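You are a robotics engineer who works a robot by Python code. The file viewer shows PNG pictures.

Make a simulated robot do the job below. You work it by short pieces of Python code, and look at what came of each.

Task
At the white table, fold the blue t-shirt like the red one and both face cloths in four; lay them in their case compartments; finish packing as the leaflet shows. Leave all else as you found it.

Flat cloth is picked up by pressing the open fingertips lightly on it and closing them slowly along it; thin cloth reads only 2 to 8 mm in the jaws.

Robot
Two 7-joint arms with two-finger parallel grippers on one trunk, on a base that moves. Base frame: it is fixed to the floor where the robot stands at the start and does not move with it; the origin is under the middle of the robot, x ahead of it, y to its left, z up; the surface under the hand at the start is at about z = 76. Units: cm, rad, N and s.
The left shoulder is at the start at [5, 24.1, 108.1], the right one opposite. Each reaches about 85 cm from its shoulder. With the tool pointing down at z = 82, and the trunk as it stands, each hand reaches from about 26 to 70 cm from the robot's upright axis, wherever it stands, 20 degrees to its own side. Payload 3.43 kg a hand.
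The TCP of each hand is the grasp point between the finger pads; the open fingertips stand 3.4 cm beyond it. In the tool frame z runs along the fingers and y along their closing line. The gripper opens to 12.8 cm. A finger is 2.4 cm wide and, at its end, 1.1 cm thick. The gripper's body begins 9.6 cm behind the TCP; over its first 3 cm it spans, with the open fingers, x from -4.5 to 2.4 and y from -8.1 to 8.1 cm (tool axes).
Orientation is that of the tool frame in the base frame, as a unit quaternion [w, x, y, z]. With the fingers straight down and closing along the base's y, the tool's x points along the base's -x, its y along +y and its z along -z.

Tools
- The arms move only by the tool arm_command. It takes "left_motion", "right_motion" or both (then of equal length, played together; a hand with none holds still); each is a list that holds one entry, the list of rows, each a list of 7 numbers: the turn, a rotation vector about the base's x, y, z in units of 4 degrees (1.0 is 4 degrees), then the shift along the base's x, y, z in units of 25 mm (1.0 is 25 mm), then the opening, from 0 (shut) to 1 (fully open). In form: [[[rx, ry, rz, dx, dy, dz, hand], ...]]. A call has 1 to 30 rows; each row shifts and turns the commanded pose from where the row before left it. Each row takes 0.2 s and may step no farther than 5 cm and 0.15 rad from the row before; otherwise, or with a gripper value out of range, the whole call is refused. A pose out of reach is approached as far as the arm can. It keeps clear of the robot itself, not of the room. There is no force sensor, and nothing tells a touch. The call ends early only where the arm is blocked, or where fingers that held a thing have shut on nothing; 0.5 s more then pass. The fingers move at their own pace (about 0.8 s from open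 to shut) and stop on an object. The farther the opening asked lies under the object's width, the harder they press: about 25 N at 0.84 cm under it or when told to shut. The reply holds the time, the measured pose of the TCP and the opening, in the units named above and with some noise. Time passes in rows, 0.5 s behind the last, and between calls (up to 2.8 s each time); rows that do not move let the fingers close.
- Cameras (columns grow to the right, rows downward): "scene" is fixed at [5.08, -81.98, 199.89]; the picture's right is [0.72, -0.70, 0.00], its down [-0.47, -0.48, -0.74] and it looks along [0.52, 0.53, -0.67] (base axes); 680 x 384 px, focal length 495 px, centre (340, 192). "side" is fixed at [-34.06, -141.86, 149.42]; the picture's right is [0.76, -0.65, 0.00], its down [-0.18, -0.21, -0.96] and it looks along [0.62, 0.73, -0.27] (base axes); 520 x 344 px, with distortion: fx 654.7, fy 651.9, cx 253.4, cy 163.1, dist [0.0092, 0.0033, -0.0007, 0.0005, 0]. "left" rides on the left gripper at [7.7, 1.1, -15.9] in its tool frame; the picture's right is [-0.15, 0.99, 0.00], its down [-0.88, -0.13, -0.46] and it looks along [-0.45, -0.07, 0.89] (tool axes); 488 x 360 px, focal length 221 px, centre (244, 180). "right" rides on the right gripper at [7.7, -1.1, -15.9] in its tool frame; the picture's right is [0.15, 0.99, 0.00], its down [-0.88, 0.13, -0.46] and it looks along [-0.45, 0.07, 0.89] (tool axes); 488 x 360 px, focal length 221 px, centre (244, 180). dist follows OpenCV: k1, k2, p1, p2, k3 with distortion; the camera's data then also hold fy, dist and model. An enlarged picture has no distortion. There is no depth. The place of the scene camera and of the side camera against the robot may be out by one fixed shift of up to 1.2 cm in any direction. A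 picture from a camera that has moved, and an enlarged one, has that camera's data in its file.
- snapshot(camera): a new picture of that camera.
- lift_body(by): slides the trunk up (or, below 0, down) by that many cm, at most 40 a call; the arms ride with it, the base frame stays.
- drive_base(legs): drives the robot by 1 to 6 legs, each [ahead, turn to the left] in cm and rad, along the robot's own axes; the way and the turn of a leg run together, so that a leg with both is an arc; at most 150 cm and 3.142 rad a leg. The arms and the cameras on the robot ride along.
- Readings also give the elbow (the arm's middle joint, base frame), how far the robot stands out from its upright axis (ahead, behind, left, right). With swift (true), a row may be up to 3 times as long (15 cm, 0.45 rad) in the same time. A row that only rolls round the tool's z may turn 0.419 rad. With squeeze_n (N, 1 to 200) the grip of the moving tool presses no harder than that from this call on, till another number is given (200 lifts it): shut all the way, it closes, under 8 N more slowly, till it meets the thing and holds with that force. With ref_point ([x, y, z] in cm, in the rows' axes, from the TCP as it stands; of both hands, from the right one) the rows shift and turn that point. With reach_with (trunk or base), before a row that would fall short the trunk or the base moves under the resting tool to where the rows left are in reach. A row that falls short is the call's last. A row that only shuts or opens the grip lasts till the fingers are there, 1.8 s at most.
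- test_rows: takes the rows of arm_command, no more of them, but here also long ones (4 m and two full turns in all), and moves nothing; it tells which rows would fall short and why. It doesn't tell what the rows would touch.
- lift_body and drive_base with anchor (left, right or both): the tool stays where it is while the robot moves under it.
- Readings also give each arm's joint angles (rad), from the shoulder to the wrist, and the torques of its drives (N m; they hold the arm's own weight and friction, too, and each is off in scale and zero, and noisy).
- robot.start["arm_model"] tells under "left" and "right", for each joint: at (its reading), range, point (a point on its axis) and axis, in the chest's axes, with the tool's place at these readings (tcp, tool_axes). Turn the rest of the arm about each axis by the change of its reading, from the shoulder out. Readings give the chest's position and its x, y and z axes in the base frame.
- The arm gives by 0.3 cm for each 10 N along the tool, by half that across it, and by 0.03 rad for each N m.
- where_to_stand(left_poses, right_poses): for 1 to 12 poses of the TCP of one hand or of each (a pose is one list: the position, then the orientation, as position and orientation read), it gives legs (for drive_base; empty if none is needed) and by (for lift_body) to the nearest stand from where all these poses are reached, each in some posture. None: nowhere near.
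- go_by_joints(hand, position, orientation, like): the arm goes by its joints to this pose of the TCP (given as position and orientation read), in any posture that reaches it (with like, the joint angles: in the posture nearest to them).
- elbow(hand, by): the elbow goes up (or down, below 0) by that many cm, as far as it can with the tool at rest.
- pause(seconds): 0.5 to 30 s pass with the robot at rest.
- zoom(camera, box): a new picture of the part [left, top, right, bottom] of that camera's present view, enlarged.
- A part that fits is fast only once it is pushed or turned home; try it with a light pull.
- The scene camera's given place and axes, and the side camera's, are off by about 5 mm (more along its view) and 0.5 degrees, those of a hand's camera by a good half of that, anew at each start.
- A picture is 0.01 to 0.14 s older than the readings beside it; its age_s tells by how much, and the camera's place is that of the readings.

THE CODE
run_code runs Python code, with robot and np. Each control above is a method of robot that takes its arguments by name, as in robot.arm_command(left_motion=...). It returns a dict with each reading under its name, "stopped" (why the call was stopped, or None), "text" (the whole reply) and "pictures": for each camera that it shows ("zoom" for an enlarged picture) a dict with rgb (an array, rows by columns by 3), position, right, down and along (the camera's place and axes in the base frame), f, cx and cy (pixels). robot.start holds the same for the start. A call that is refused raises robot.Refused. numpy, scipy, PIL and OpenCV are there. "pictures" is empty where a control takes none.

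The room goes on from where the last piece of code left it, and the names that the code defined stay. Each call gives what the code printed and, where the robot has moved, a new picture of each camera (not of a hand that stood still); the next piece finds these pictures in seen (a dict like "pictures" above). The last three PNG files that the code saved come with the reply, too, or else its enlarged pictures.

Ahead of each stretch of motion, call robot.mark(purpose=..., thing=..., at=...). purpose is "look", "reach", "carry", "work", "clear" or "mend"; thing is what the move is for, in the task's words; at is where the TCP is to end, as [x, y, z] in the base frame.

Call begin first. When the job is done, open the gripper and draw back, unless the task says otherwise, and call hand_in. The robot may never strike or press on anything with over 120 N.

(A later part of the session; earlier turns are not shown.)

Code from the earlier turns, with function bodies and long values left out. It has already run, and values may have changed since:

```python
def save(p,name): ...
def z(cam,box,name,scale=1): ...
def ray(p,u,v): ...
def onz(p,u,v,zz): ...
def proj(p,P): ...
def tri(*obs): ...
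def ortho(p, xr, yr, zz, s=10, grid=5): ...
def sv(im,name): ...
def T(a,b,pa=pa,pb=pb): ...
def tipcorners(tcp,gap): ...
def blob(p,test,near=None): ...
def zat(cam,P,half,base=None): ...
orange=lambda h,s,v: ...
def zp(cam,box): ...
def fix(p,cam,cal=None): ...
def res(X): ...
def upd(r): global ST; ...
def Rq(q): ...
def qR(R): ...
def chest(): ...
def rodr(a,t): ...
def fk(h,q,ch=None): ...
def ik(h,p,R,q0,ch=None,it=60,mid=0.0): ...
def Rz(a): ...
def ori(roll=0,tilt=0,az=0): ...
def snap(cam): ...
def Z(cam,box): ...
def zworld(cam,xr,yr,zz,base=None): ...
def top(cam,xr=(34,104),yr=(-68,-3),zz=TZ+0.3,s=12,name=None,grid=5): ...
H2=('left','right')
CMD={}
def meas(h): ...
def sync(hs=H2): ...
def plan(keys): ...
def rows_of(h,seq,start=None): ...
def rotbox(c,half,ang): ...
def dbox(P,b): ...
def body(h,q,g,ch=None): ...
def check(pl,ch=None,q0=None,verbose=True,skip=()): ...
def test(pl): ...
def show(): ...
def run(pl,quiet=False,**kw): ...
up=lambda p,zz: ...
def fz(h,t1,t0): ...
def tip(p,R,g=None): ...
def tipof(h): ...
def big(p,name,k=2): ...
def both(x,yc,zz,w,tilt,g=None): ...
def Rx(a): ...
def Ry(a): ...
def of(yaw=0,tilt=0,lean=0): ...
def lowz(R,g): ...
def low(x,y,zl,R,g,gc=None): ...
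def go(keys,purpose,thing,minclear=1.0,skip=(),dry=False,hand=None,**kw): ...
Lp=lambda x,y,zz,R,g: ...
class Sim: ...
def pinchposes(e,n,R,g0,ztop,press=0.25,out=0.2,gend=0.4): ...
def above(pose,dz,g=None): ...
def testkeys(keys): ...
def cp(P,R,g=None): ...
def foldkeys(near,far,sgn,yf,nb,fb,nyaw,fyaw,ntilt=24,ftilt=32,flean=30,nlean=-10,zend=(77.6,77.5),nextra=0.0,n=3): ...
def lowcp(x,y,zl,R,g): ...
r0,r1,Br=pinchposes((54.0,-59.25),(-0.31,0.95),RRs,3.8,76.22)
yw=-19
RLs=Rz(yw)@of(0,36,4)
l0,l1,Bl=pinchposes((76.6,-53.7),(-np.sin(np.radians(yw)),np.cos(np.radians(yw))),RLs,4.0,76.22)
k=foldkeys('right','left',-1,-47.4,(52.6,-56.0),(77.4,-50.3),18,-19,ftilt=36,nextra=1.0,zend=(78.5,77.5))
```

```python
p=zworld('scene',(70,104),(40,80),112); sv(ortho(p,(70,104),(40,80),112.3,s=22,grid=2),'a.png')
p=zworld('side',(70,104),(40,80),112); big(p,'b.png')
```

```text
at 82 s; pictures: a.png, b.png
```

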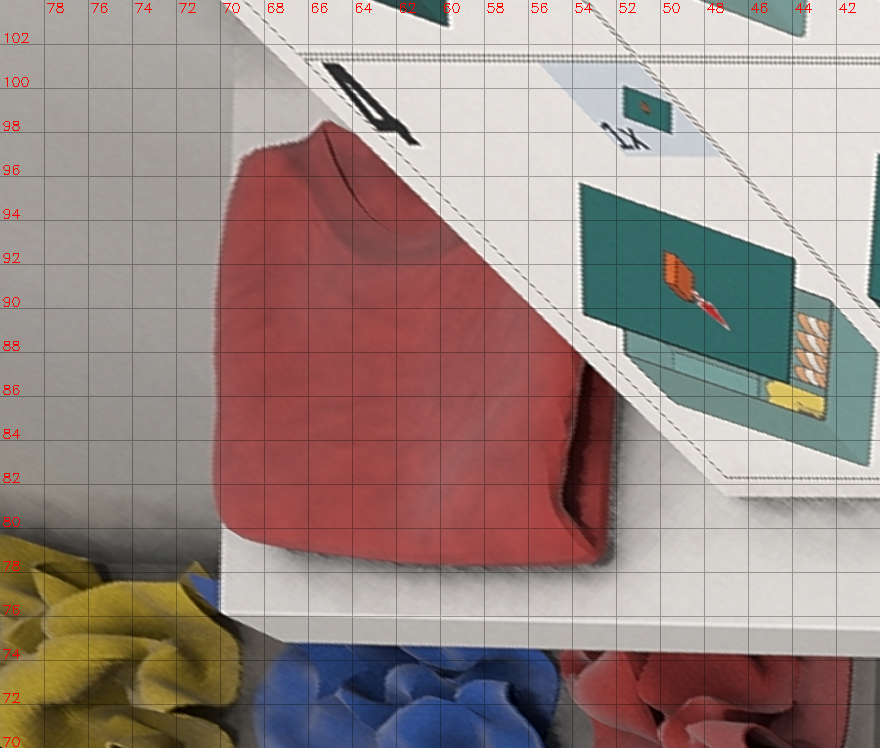

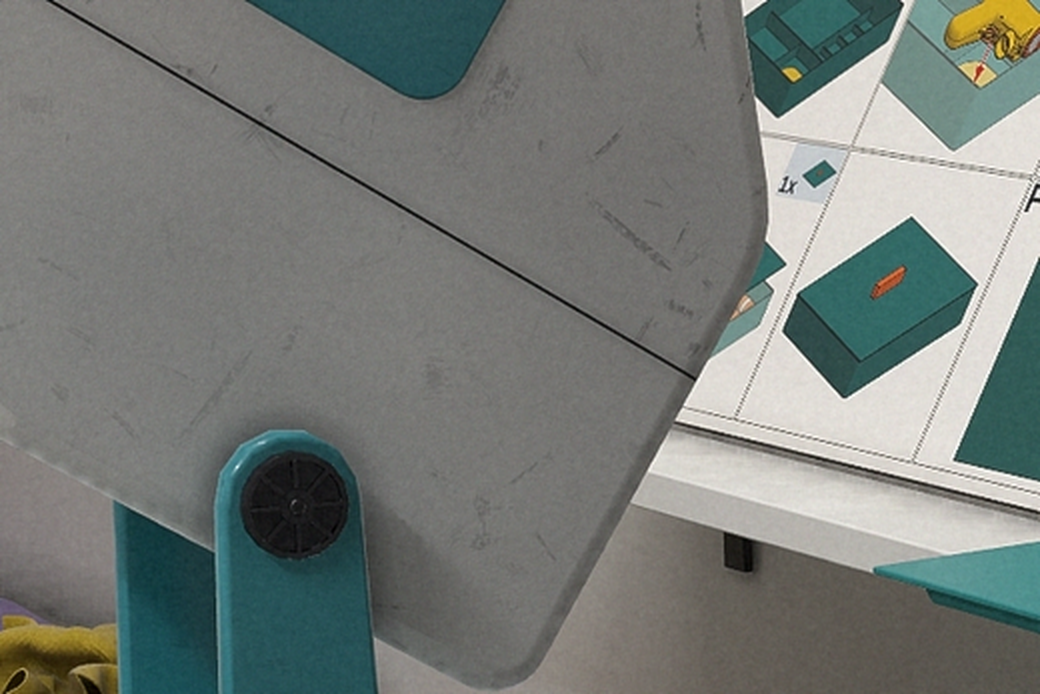

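```python
pR,RR_,_=CMD['right']; pL,RL_,_=CMD['left']
if go([(5,{'right':(pR+np.array([0,-2.4,-0.3]),None,None),'left':(pL+np.array([0,-0.4,0]),None,None)})],'work','widen the right fold of the blue t-shirt',hand='right'):
    big(Z('side',[180,235,400,344]),'c.png'); top('right',xr=(38,80),yr=(-60,-24),name='a.png',s=20,grid=2,zz=76.8); top('left',xr=(60,90),yr=(-60,-24),name='b.png',s=20,grid=2,zz=76.8)
```

```text
left max step 0.1 cm 0.000 rad q [ 1.54  0.16 -1.86  1.36 -2.19  0.77  1.87] elbow [ 50. -10. 107.]
right max step 0.5 cm 0.000 rad q [ 1.77  0.35 -1.92  2.22 -1.99  1.33  2.29] elbow [ 48. -70. 113.]
near: {'arms': (3.8, 0, 'wrist', 'cam')}
left [ 76.2  -43.7   80.44] dev [-0.02 -0.03 -0.03] rot dev 0.003 gap 0.32 elb [50.4, -9.7, 106.8] 
   q [1.539, 0.155, -1.873, 1.354, -2.199, 0.77, 1.881] tq [14.86, -0.62, 6.14, -0.4, -0.54, -0.52, -0.06]
right [ 52.19 -40.94  81.68] dev [ 0.04  0.03 -0.  ] rot dev 0.008 gap 0.35 elb [48.2, -69.8, 113.2] 
   q [1.756, 0.354, -1.92, 2.213, -2.009, 1.325, 2.281] tq [12.08, 0.29, 4.05, -0.17, -0.31, 0.31, -0.04]
t 86.0 chest [14.21, -36.33, 108.42]
at 90 s; pictures: scene, right, left, side, c.png, a.png, b.png
```

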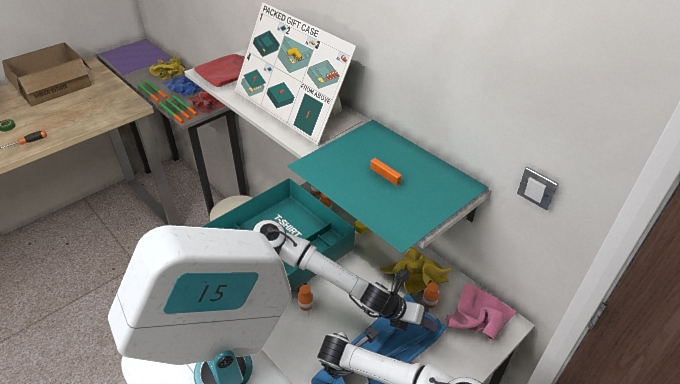

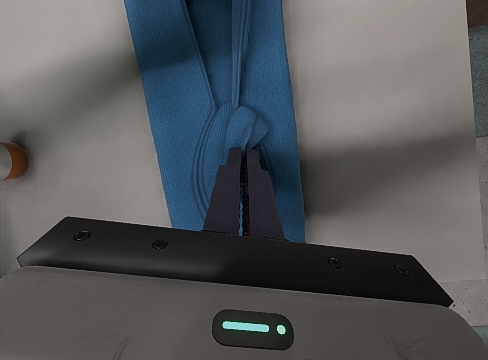

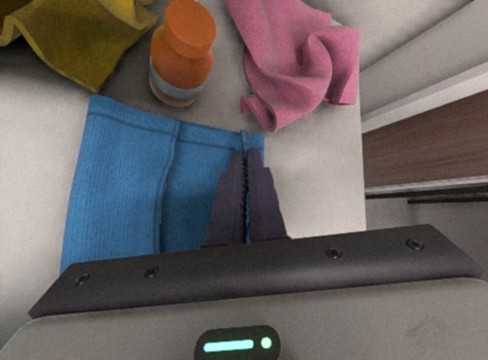

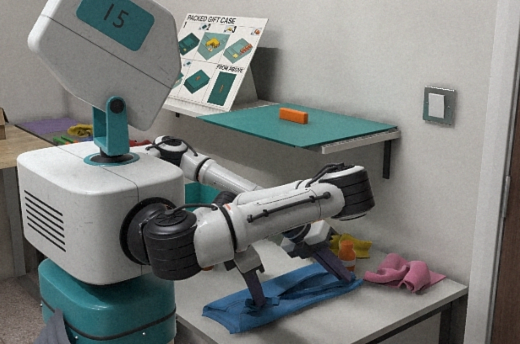

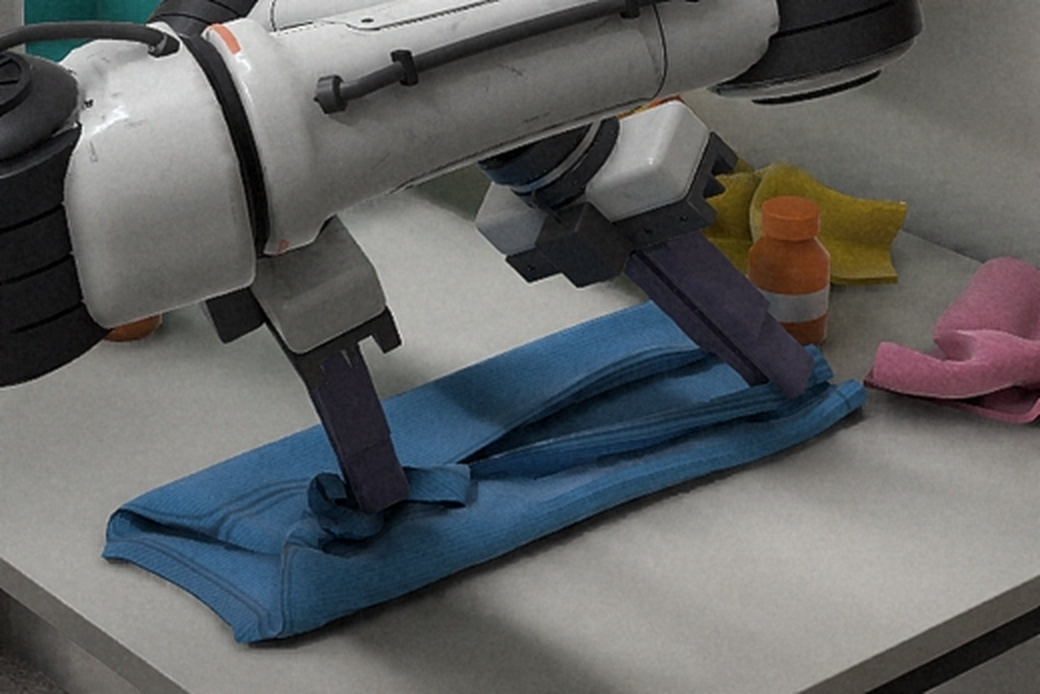

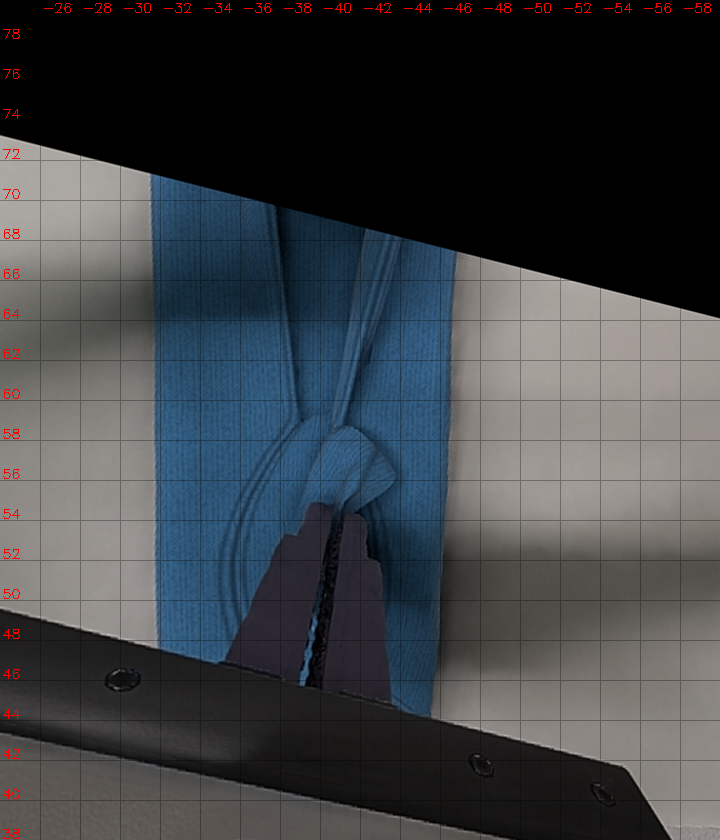

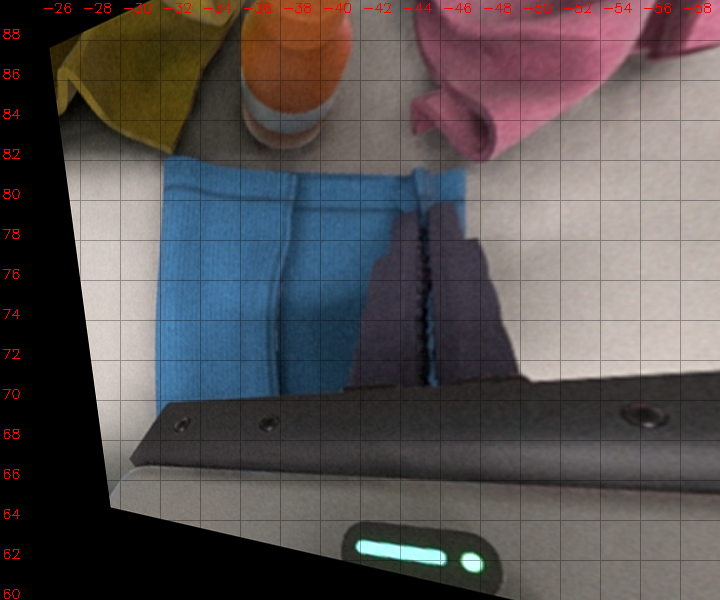

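```python
k=[(4,{'right':lowcp(52.6,-38.4,78.1,of(-18,24,14),0.01),'left':lowcp(77.4,-44.3,77.1,of(4,36,-20),0.01)}),
   (3,{'right':lowcp(52.8,-37.4,77.9,of(-18,24,14),2.0),'left':lowcp(77.4,-43.6,77.0,of(0,36,-10),1.8)}),
   (6,{'right':lowcp(54.0,-33.4,77.6,of(-18,24,16),2.0),'left':lowcp(77.4,-40.0,76.95,of(-5,36,-2),1.8)}),
   (4,{'right':lowcp(53.0,-35,81.5,of(-14,22,16),3.0),'left':lowcp(74,-32,81.5,of(-5,34,-4),3.0)}),
   (7,{'right':lowcp(50,-47,85,of(0,15,10),4.0),'left':lowcp(60,-26,85,of(-5,25,-6),4.0)})]
for kk in k[:1]:
    for h in H2: kk[1][h]=(kk[1][h][0],kk[1][h][1],0)
if go(k,'clear','right side of the blue t-shirt',hand='right'):
    big(Z('side',[180,235,400,344]),'c.png'); top('left',xr=(38,88),yr=(-60,-20),name='a.png',s=18,grid=2,zz=76.8); top('right',xr=(38,88),yr=(-60,-20),name='b.png',s=18,grid=2,zz=76.8)
```

```text
left max step 3.1 cm 0.063 rad q [ 1.99  0.69 -1.97  2.18 -1.83  1.12  1.51] elbow [ 43.   6. 118.]
right max step 2.4 cm 0.041 rad q [ 1.9   0.78 -1.78  2.37 -1.66  1.25  1.62] elbow [ 41. -81. 116.]
near: {'arms': (0.3, 11, 'fore', 'cam'), ('left', 'b2'): (3.9, 12, 'finger'), ('left', 'lid'): (2.6, 19, 'cam')}
NOT RUN [('arms', (0.3, 11, 'fore', 'cam'))]
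at 91 s; pictures: scene, side
```

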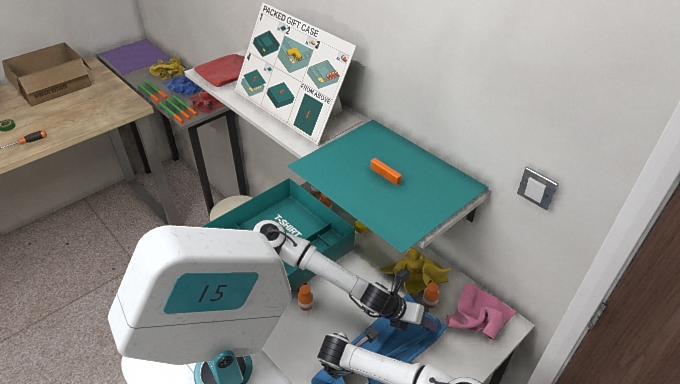

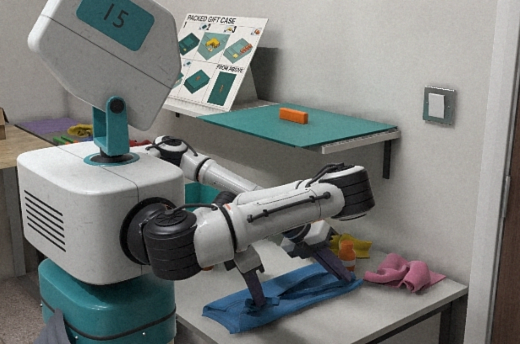

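```python
k=[(4,{'right':lowcp(52.6,-38.4,78.1,of(-18,25,16),0),'left':lowcp(77.4,-44.3,77.1,of(4,35,-20),0)}),
   (3,{'right':lowcp(52.8,-37.4,77.9,of(-18,27,18),2.0),'left':lowcp(77.4,-43.6,77.0,of(0,33,-11),1.8)}),
   (6,{'right':lowcp(53.8,-33.6,77.6,of(-18,27,20),2.0),'left':lowcp(77.4,-40.0,76.95,of(-5,33,-4),1.8)}),
   (4,{'right':lowcp(53.0,-35.5,81.5,of(-14,25,20),3.0),'left':lowcp(74,-32,81,of(-5,33,-5),3.0)}),
   (7,{'right':lowcp(50,-47,85,of(0,15,10),4.0),'left':lowcp(60,-26,85,of(-5,25,-6),4.0)})]
if go(k,'clear','right side of the blue t-shirt',hand='right'):
    big(Z('side',[180,235,400,344]),'c.png'); top('left',xr=(38,88),yr=(-60,-20),name='a.png',s=18,grid=2,zz=76.8); top('right',xr=(38,88),yr=(-60,-20),name='b.png',s=18,grid=2,zz=76.8)
```

```text
left max step 3.0 cm 0.058 rad q [ 1.98  0.69 -1.96  2.18 -1.83  1.13  1.51] elbow [ 43.   6. 118.]
right max step 2.2 cm 0.048 rad q [ 1.92  0.78 -1.8   2.37 -1.65  1.23  1.62] elbow [ 41. -81. 116.]
near: {'arms': (3.2, 12, 'wrist', 'cam'), ('left', 'b2'): (3.8, 10, 'finger'), ('left', 'lid'): (2.9, 19, 'cam')}
left [ 59.41 -25.64  88.89] dev [-0.06 -0.05  0.  ] rot dev 0.006 gap 3.82 elb [42.9, 5.8, 117.6] 
   q [1.993, 0.693, -1.96, 2.185, -1.822, 1.127, 1.511] tq [11.07, -1.35, 5.53, -1.64, -0.47, -0.27, -0.13]
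right [ 50.09 -47.53  89.03] dev [ 0.    0.09 -0.05] rot dev 0.005 gap 4.11 elb [40.8, -81.1, 115.9] 
   q [1.93, 0.777, -1.801, 2.363, -1.641, 1.234, 1.616] tq [10.01, 0.22, 3.96, -1.1, -0.34, -0.06, -0.12]
t 96.3 chest [14.22, -36.34, 108.05]
at 96 s; pictures: scene, right, left, side, c.png, a.png, b.png
```

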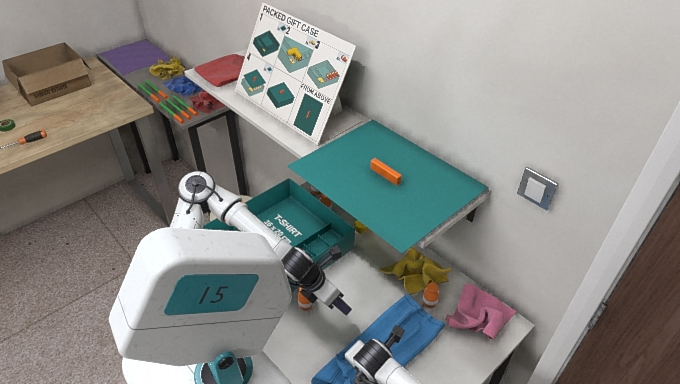

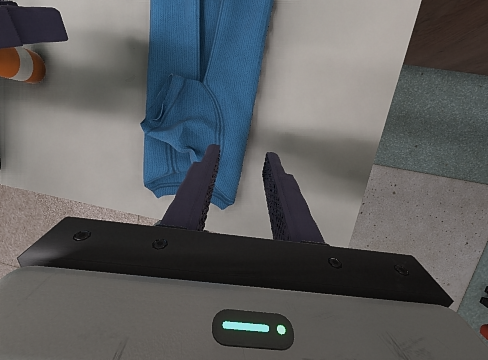

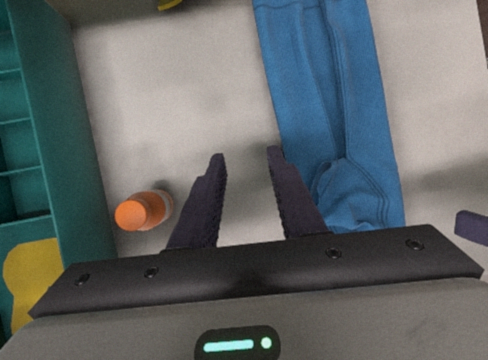

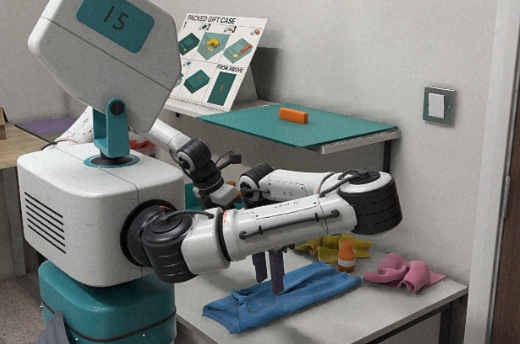

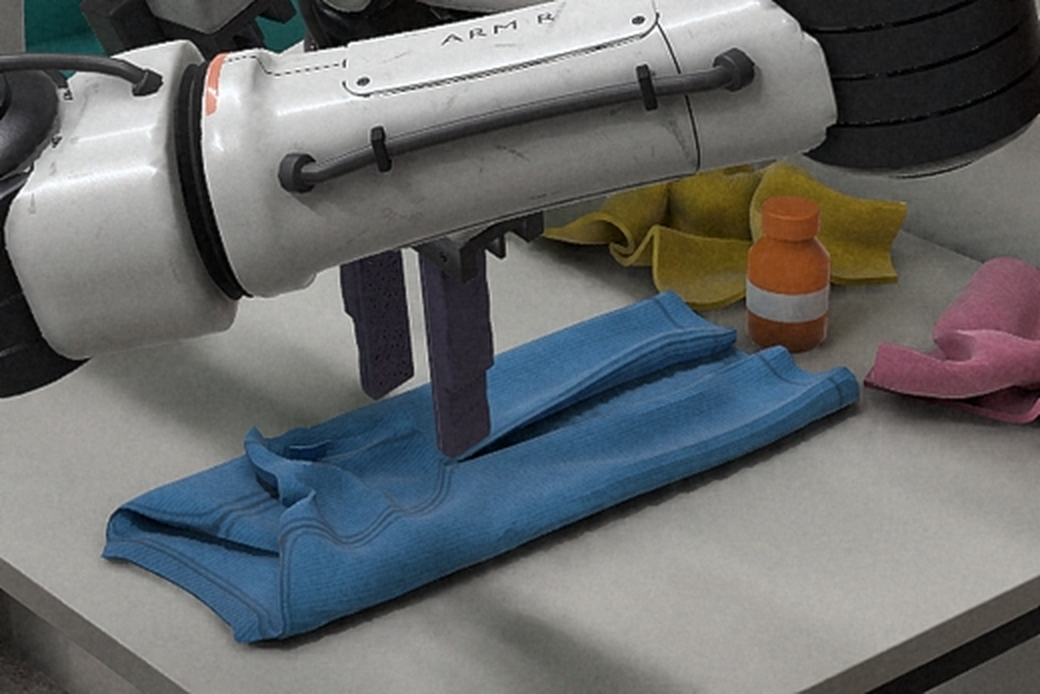

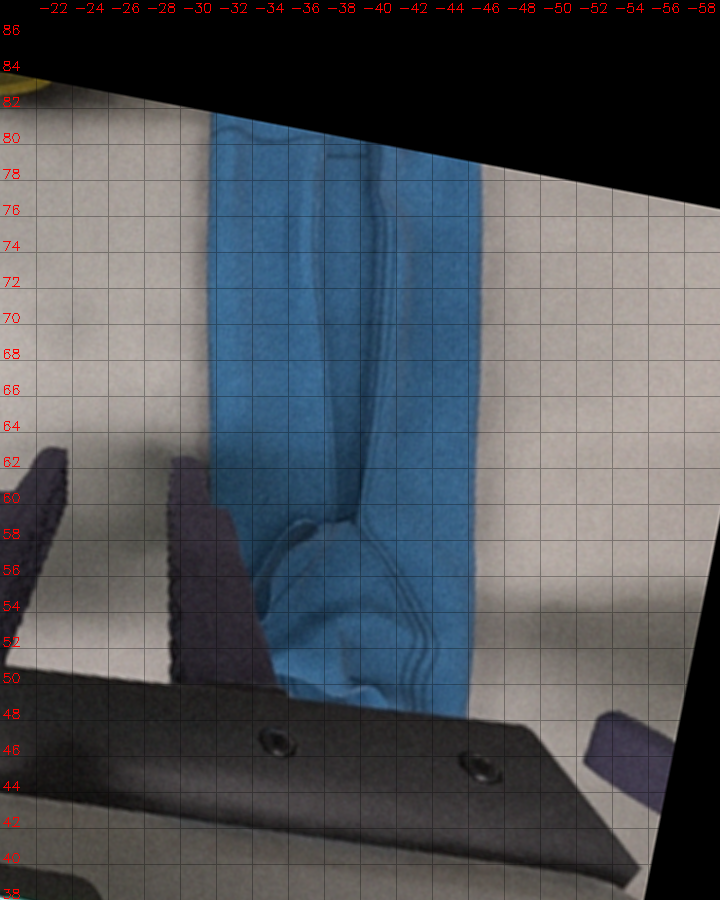

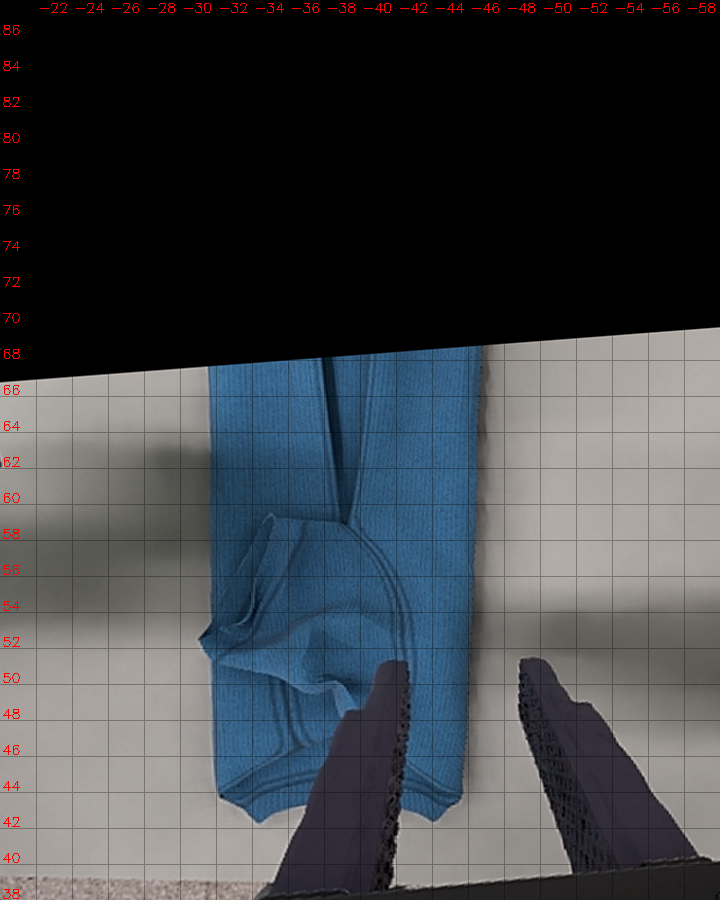

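```python
def Rf(t): return rodr(np.array([0,-1.,0]),np.radians(t))
def RLx(t,lean=24): return Rf(t)@Rx(-lean)@ori(-90)
def RRx(t,lean=24): return Rf(t)@Rx(lean)@ori(90)
l0,l1,Bl=pinchposes((42.7,-33.6),(1,0),RLx(6),4.0,76.55,press=0.3)
r0,r1,Br=pinchposes((42.5,-44.1),(1,0),RRx(6),4.2,76.55,press=0.3)
print(Bl,Br)
def halfkeys(xb,xe,zb,ze,yl,yr,k=0.85,n=4):
    keys=[]; r=(xe-xb)/2
    for t in np.linspace(0,1,7)[1:]:
        a=np.pi*t; x=xb+r*(1-np.cos(a)); zz=zb+(ze-zb)*t+k*r*np.sin(a); tl_=6+(32-6)*min(1,t*1.6)+4*np.sin(a)
        keys.append((n,{'left':cp([x,yl,zz],RLx(tl_)),'right':cp([x,yr,zz],RRx(tl_))}))
    return keys
k=[(12,{'left':above(l0,4),'right':above(r0,4)}),(4,{'left':l0,'right':r0})]
with Sim() as s:
    s.go(k); s.go([(3,{'left':l1,'right':r1})]); s.go(halfkeys(46.3,77.6,76.4,78.4,-33.6,-44.1))
print(testkeys(k))
```

```text
[ 46.29013941 -33.6         76.30999601] [ 46.2895916  -44.1         76.30999601]
left max step 2.4 cm 0.125 rad q [ 1.85  0.59 -2.14  2.39 -1.99  0.75  0.36] elbow [ 46.   3. 114.]
right max step 1.1 cm 0.133 rad q [ 1.54  0.89 -1.85  2.44 -1.93  0.98  0.02] elbow [ 40. -84. 107.]
near: {('right', 'IK'): (np.float64(0.4), 4), 'arms': (5.3, 9, 'cam', 'cam')}
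left max step 0.6 cm 0.000 rad q [ 1.87  0.59 -2.15  2.34 -1.91  0.72  0.27] elbow [ 46.   3. 115.]
right max step 0.6 cm 0.000 rad q [ 1.55  0.88 -1.84  2.38 -1.87  0.96 -0.05] elbow [ 40. -83. 107.]
near: {'arms': (5.6, 0, 'cam', 'cam')}
left max step 2.0 cm 0.039 rad q [ 1.76  0.42 -2.13  1.52 -1.78  0.49 -0.36] elbow [ 48.  -2. 113.]
right max step 2.0 cm 0.039 rad q [ 1.52  0.6  -1.76  1.54 -1.85  0.69 -0.62] elbow [ 45. -77. 106.]
near: {'arms': (5.6, 23, 'cam', 'cam'), ('left', 'lid'): (3.6, 19, 'wrist')}
every row is in reach
at 96 s; pictures: scene, side
```

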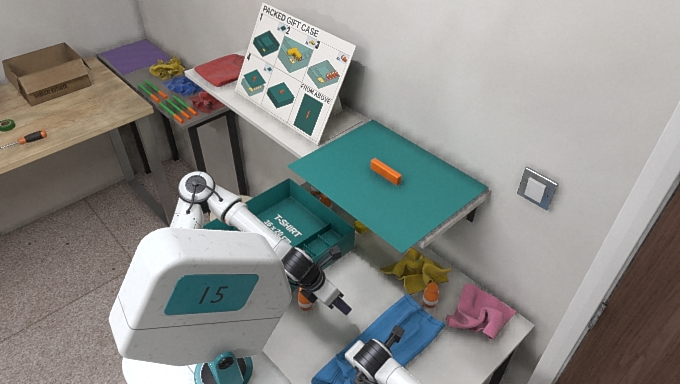

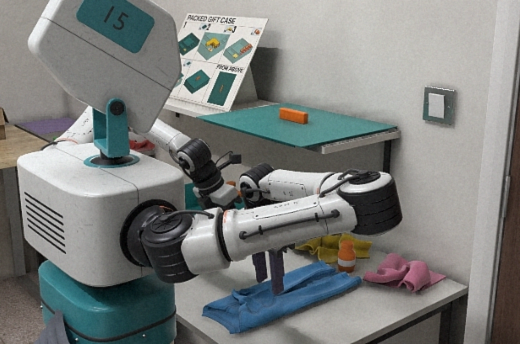

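```python
def go(keys,purpose,thing,minclear=1.0,skip=(),dry=False,hand=None,**kw):
    pl=plan(keys)
    import io,contextlib
    buf=io.StringIO()
    with contextlib.redirect_stdout(buf): check(pl,skip=skip)
    txt=buf.getvalue(); print(txt,end='')
    w=eval(txt.split('near:')[1],{'np':np})
    bad=[(k,v) for k,v in w.items() if (k[1]!='IK' and v[0]<minclear)]
    for h in pl:
        rw=np.array(rows_of(h,pl[h]))
        if np.linalg.norm(rw[:,3:6],axis=1).max()*2.5>4.99 or np.radians(np.linalg.norm(rw[:,:3],axis=1).max()*4)>0.1495: bad.append((h,'step'))
    n=len(next(iter(pl.values()))); idx=np.unique(np.linspace(0,n-1,min(n,30)).round().astype(int))
    t=robot.test_rows(**{h+'_motion':[rows_of(h,[s[i] for i in idx])] for h,s in pl.items()})['text']
    if 'every row is in reach' not in t: bad.append(t)
    if bad or dry: print('NOT RUN',bad); return False
    hh=hand or list(pl)[0]
    robot.mark(purpose=purpose,thing=thing,at=[round(float(v),1) for v in pl[hh][-1][0]])
    return run(pl,**kw)
if go(k,'reach','shoulders of the blue t-shirt'):
    big(Z('left',[150,70,340,220]),'a.png');big(Z('right',[150,70,340,220]),'b.png');big(Z('side',[185,275,285,344]),'c.png')
```

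```text
left max step 2.4 cm 0.125 rad q [ 1.85  0.59 -2.14  2.39 -1.99  0.75  0.36] elbow [ 46.   3. 114.]
right max step 1.1 cm 0.133 rad q [ 1.54  0.89 -1.85  2.44 -1.93  0.98  0.02] elbow [ 40. -84. 107.]
near: {('right', 'IK'): (np.float64(0.4), 4), 'arms': (5.3, 9, 'cam', 'cam')}
left [ 43.88 -33.19  79.79] dev [-0.25 -0.06  0.17] rot dev 0.004 gap 3.17 elb [45.7, 3.1, 114.5] 
   q [1.847, 0.585, -2.14, 2.396, -1.984, 0.749, 0.36] tq [9.31, -1.12, 3.74, -1.03, -0.52, -0.01, -0.07]
right [ 43.86 -44.51  79.83] dev [-0.17  0.06  0.23] rot dev 0.010 gap 4.13 elb [40.3, -82.9, 110.1] 
   q [1.7, 0.852, -2.016, 2.438, -1.911, 0.862, 0.051] tq [8.09, -0.19, 1.64, -0.12, -0.41, 0.12, -0.16]
t 100.4 chest [14.13, -36.33, 108.19]
at 103 s; pictures: scene, right, left, side, a.png, b.png, c.png
```

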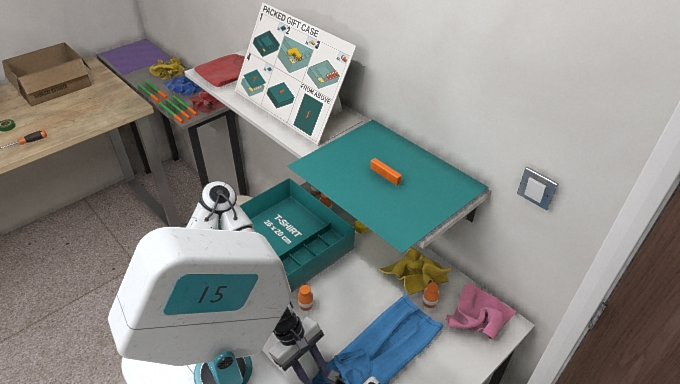

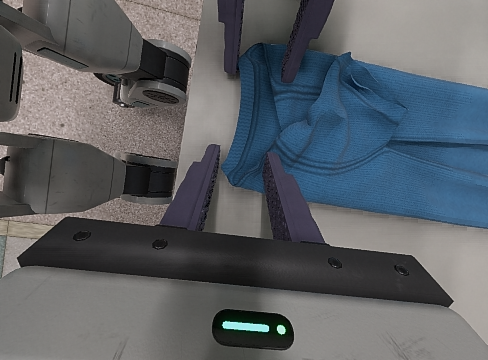

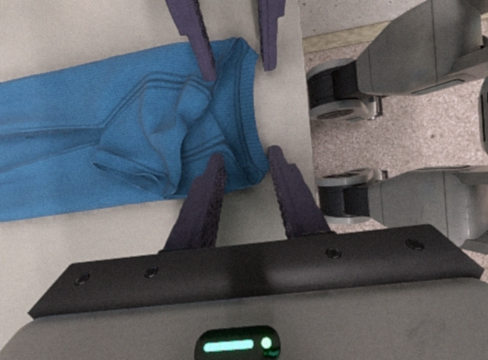

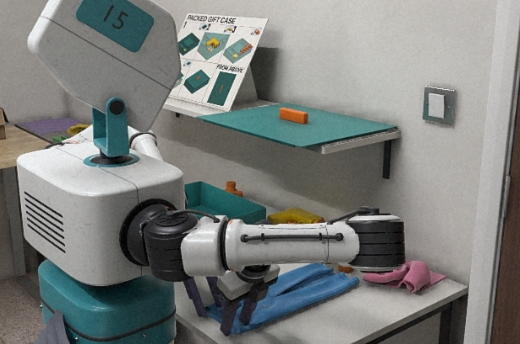

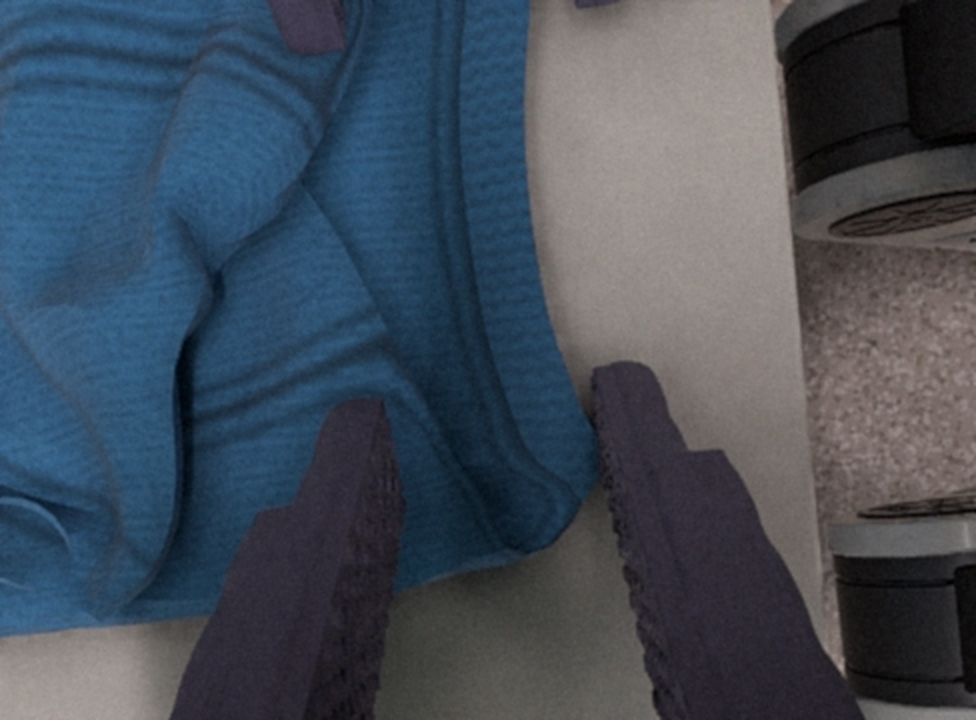

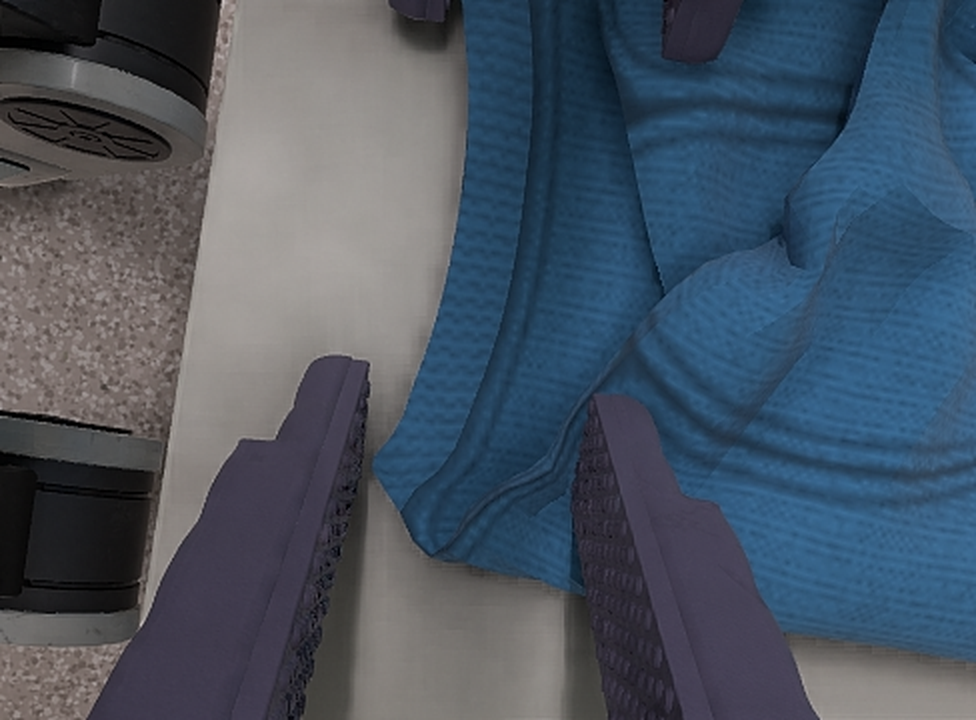

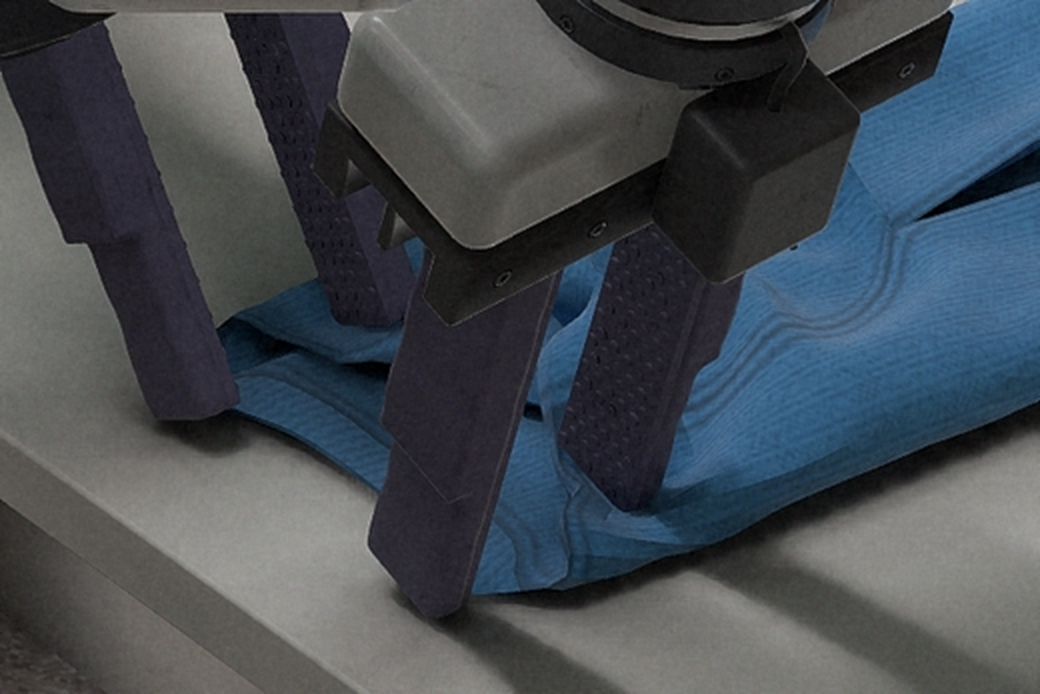

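```python
go([(9,{'left':l1,'right':r1}),(1,{'left':l1,'right':r1})],'work','pinch the shoulders of the blue t-shirt')
big(Z('left',[150,70,340,220]),'a.png');big(Z('right',[150,70,340,220]),'b.png');big(Z('side',[185,275,285,344]),'c.png')
```

```text
left max step 0.4 cm 0.000 rad q [ 1.86  0.59 -2.15  2.34 -1.91  0.72  0.27] elbow [ 46.   3. 115.]
right max step 0.4 cm 0.000 rad q [ 1.71  0.84 -2.01  2.37 -1.86  0.85 -0.01] elbow [ 41. -83. 110.]
near: {'arms': (5.6, 9, 'cam', 'cam')}
left [ 45.87 -33.19  79.9 ] dev [-0.05 -0.06  0.1 ] rot dev 0.012 gap 0.62 elb [45.5, 3.3, 115.0] 
   q [1.873, 0.59, -2.157, 2.342, -1.916, 0.703, 0.269] tq [9.18, -0.77, 3.65, -0.07, -0.21, -0.03, -0.1]
right [ 45.93 -44.5   79.89] dev [0.01 0.07 0.09] rot dev 0.012 gap 0.37 elb [40.5, -82.8, 110.2] 
   q [1.705, 0.846, -2.004, 2.381, -1.861, 0.848, -0.019] tq [8.57, 0.2, 2.15, 0.69, -0.12, 0.22, -0.08]
t 111.3 chest [14.17, -36.33, 108.09]
at 111 s; pictures: scene, right, left, side, a.png, b.png, c.png
```

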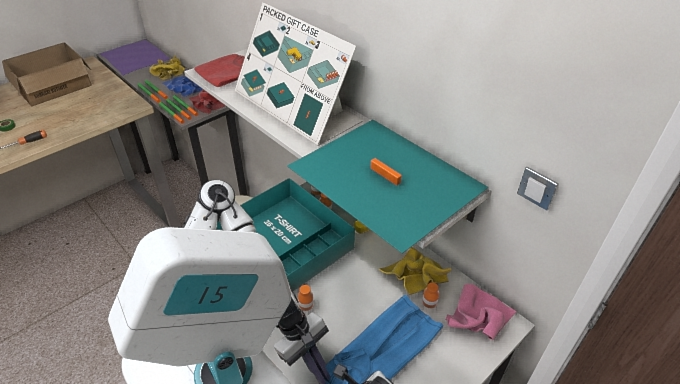

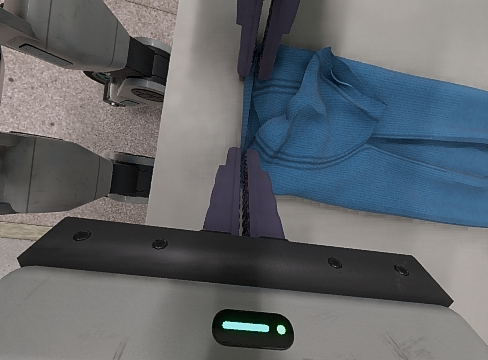

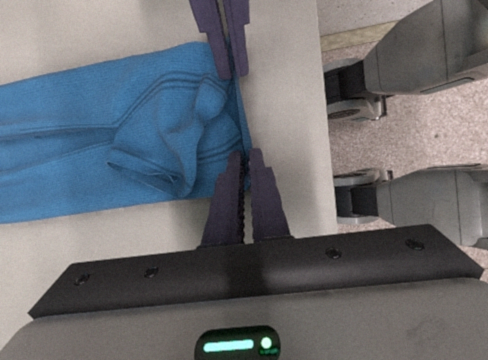

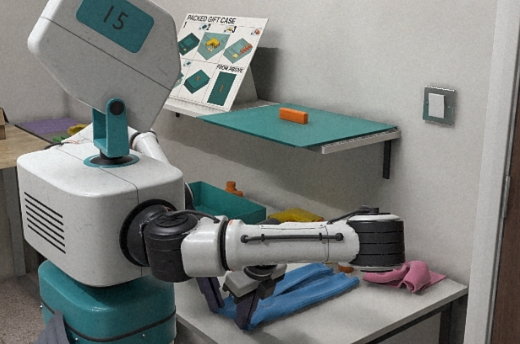

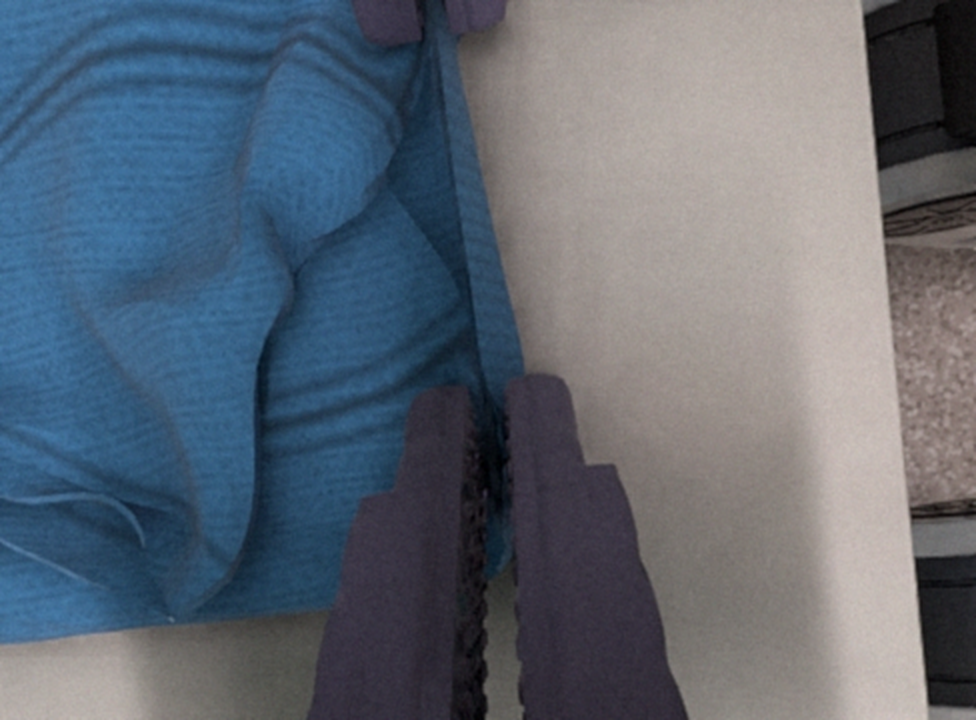

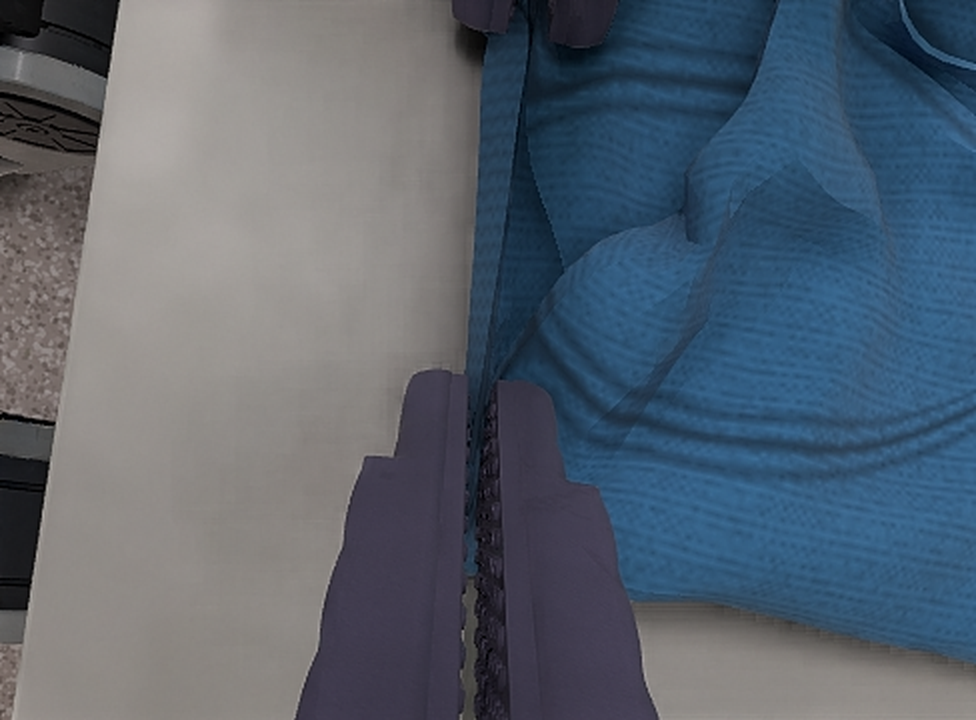

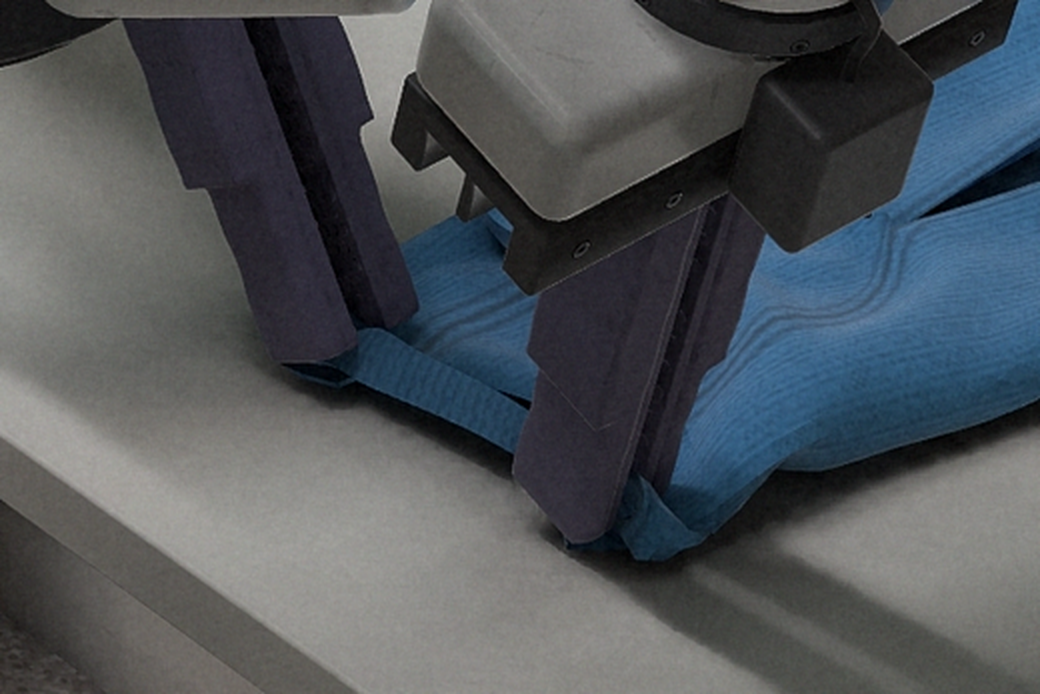

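```python
k=halfkeys(46.3,77.6,76.4,78.6,-33.8,-44.3)
if go(k,'work','fold the blue t-shirt in half'):
    big(Z('side',[230,235,400,330]),'c.png'); big(Z('left',[120,0,480,240]),'a.png');big(Z('right',[0,0,360,240]),'b.png')
```

```text
left max step 2.0 cm 0.039 rad q [ 1.77  0.41 -2.13  1.52 -1.77  0.49 -0.36] elbow [ 48.  -2. 113.]
right max step 2.0 cm 0.039 rad q [ 1.63  0.58 -1.92  1.54 -1.77  0.6  -0.59] elbow [ 46. -76. 109.]
near: {'arms': (5.6, 23, 'cam', 'cam'), ('left', 'lid'): (3.5, 19, 'wrist')}
left [ 75.79 -33.37  81.59] dev [ 0.05 -0.04  0.01] rot dev 0.010 gap 0.5 elb [48.4, -1.7, 112.7] 
   q [1.765, 0.414, -2.129, 1.522, -1.794, 0.485, -0.349] tq [13.92, -0.61, 5.53, -1.77, -0.23, -0.4, -0.1]
right [ 75.74 -44.65  81.58] dev [0.   0.12 0.  ] rot dev 0.006 gap 0.35 elb [45.8, -76.0, 109.3] 
   q [1.639, 0.571, -1.936, 1.539, -1.766, 0.592, -0.592] tq [14.98, 0.64, 4.81, -0.3, -0.1, -0.35, -0.12]
t 117.2 chest [14.2, -36.34, 108.16]
at 117 s; pictures: scene, right, left, side, c.png, a.png, b.png
```

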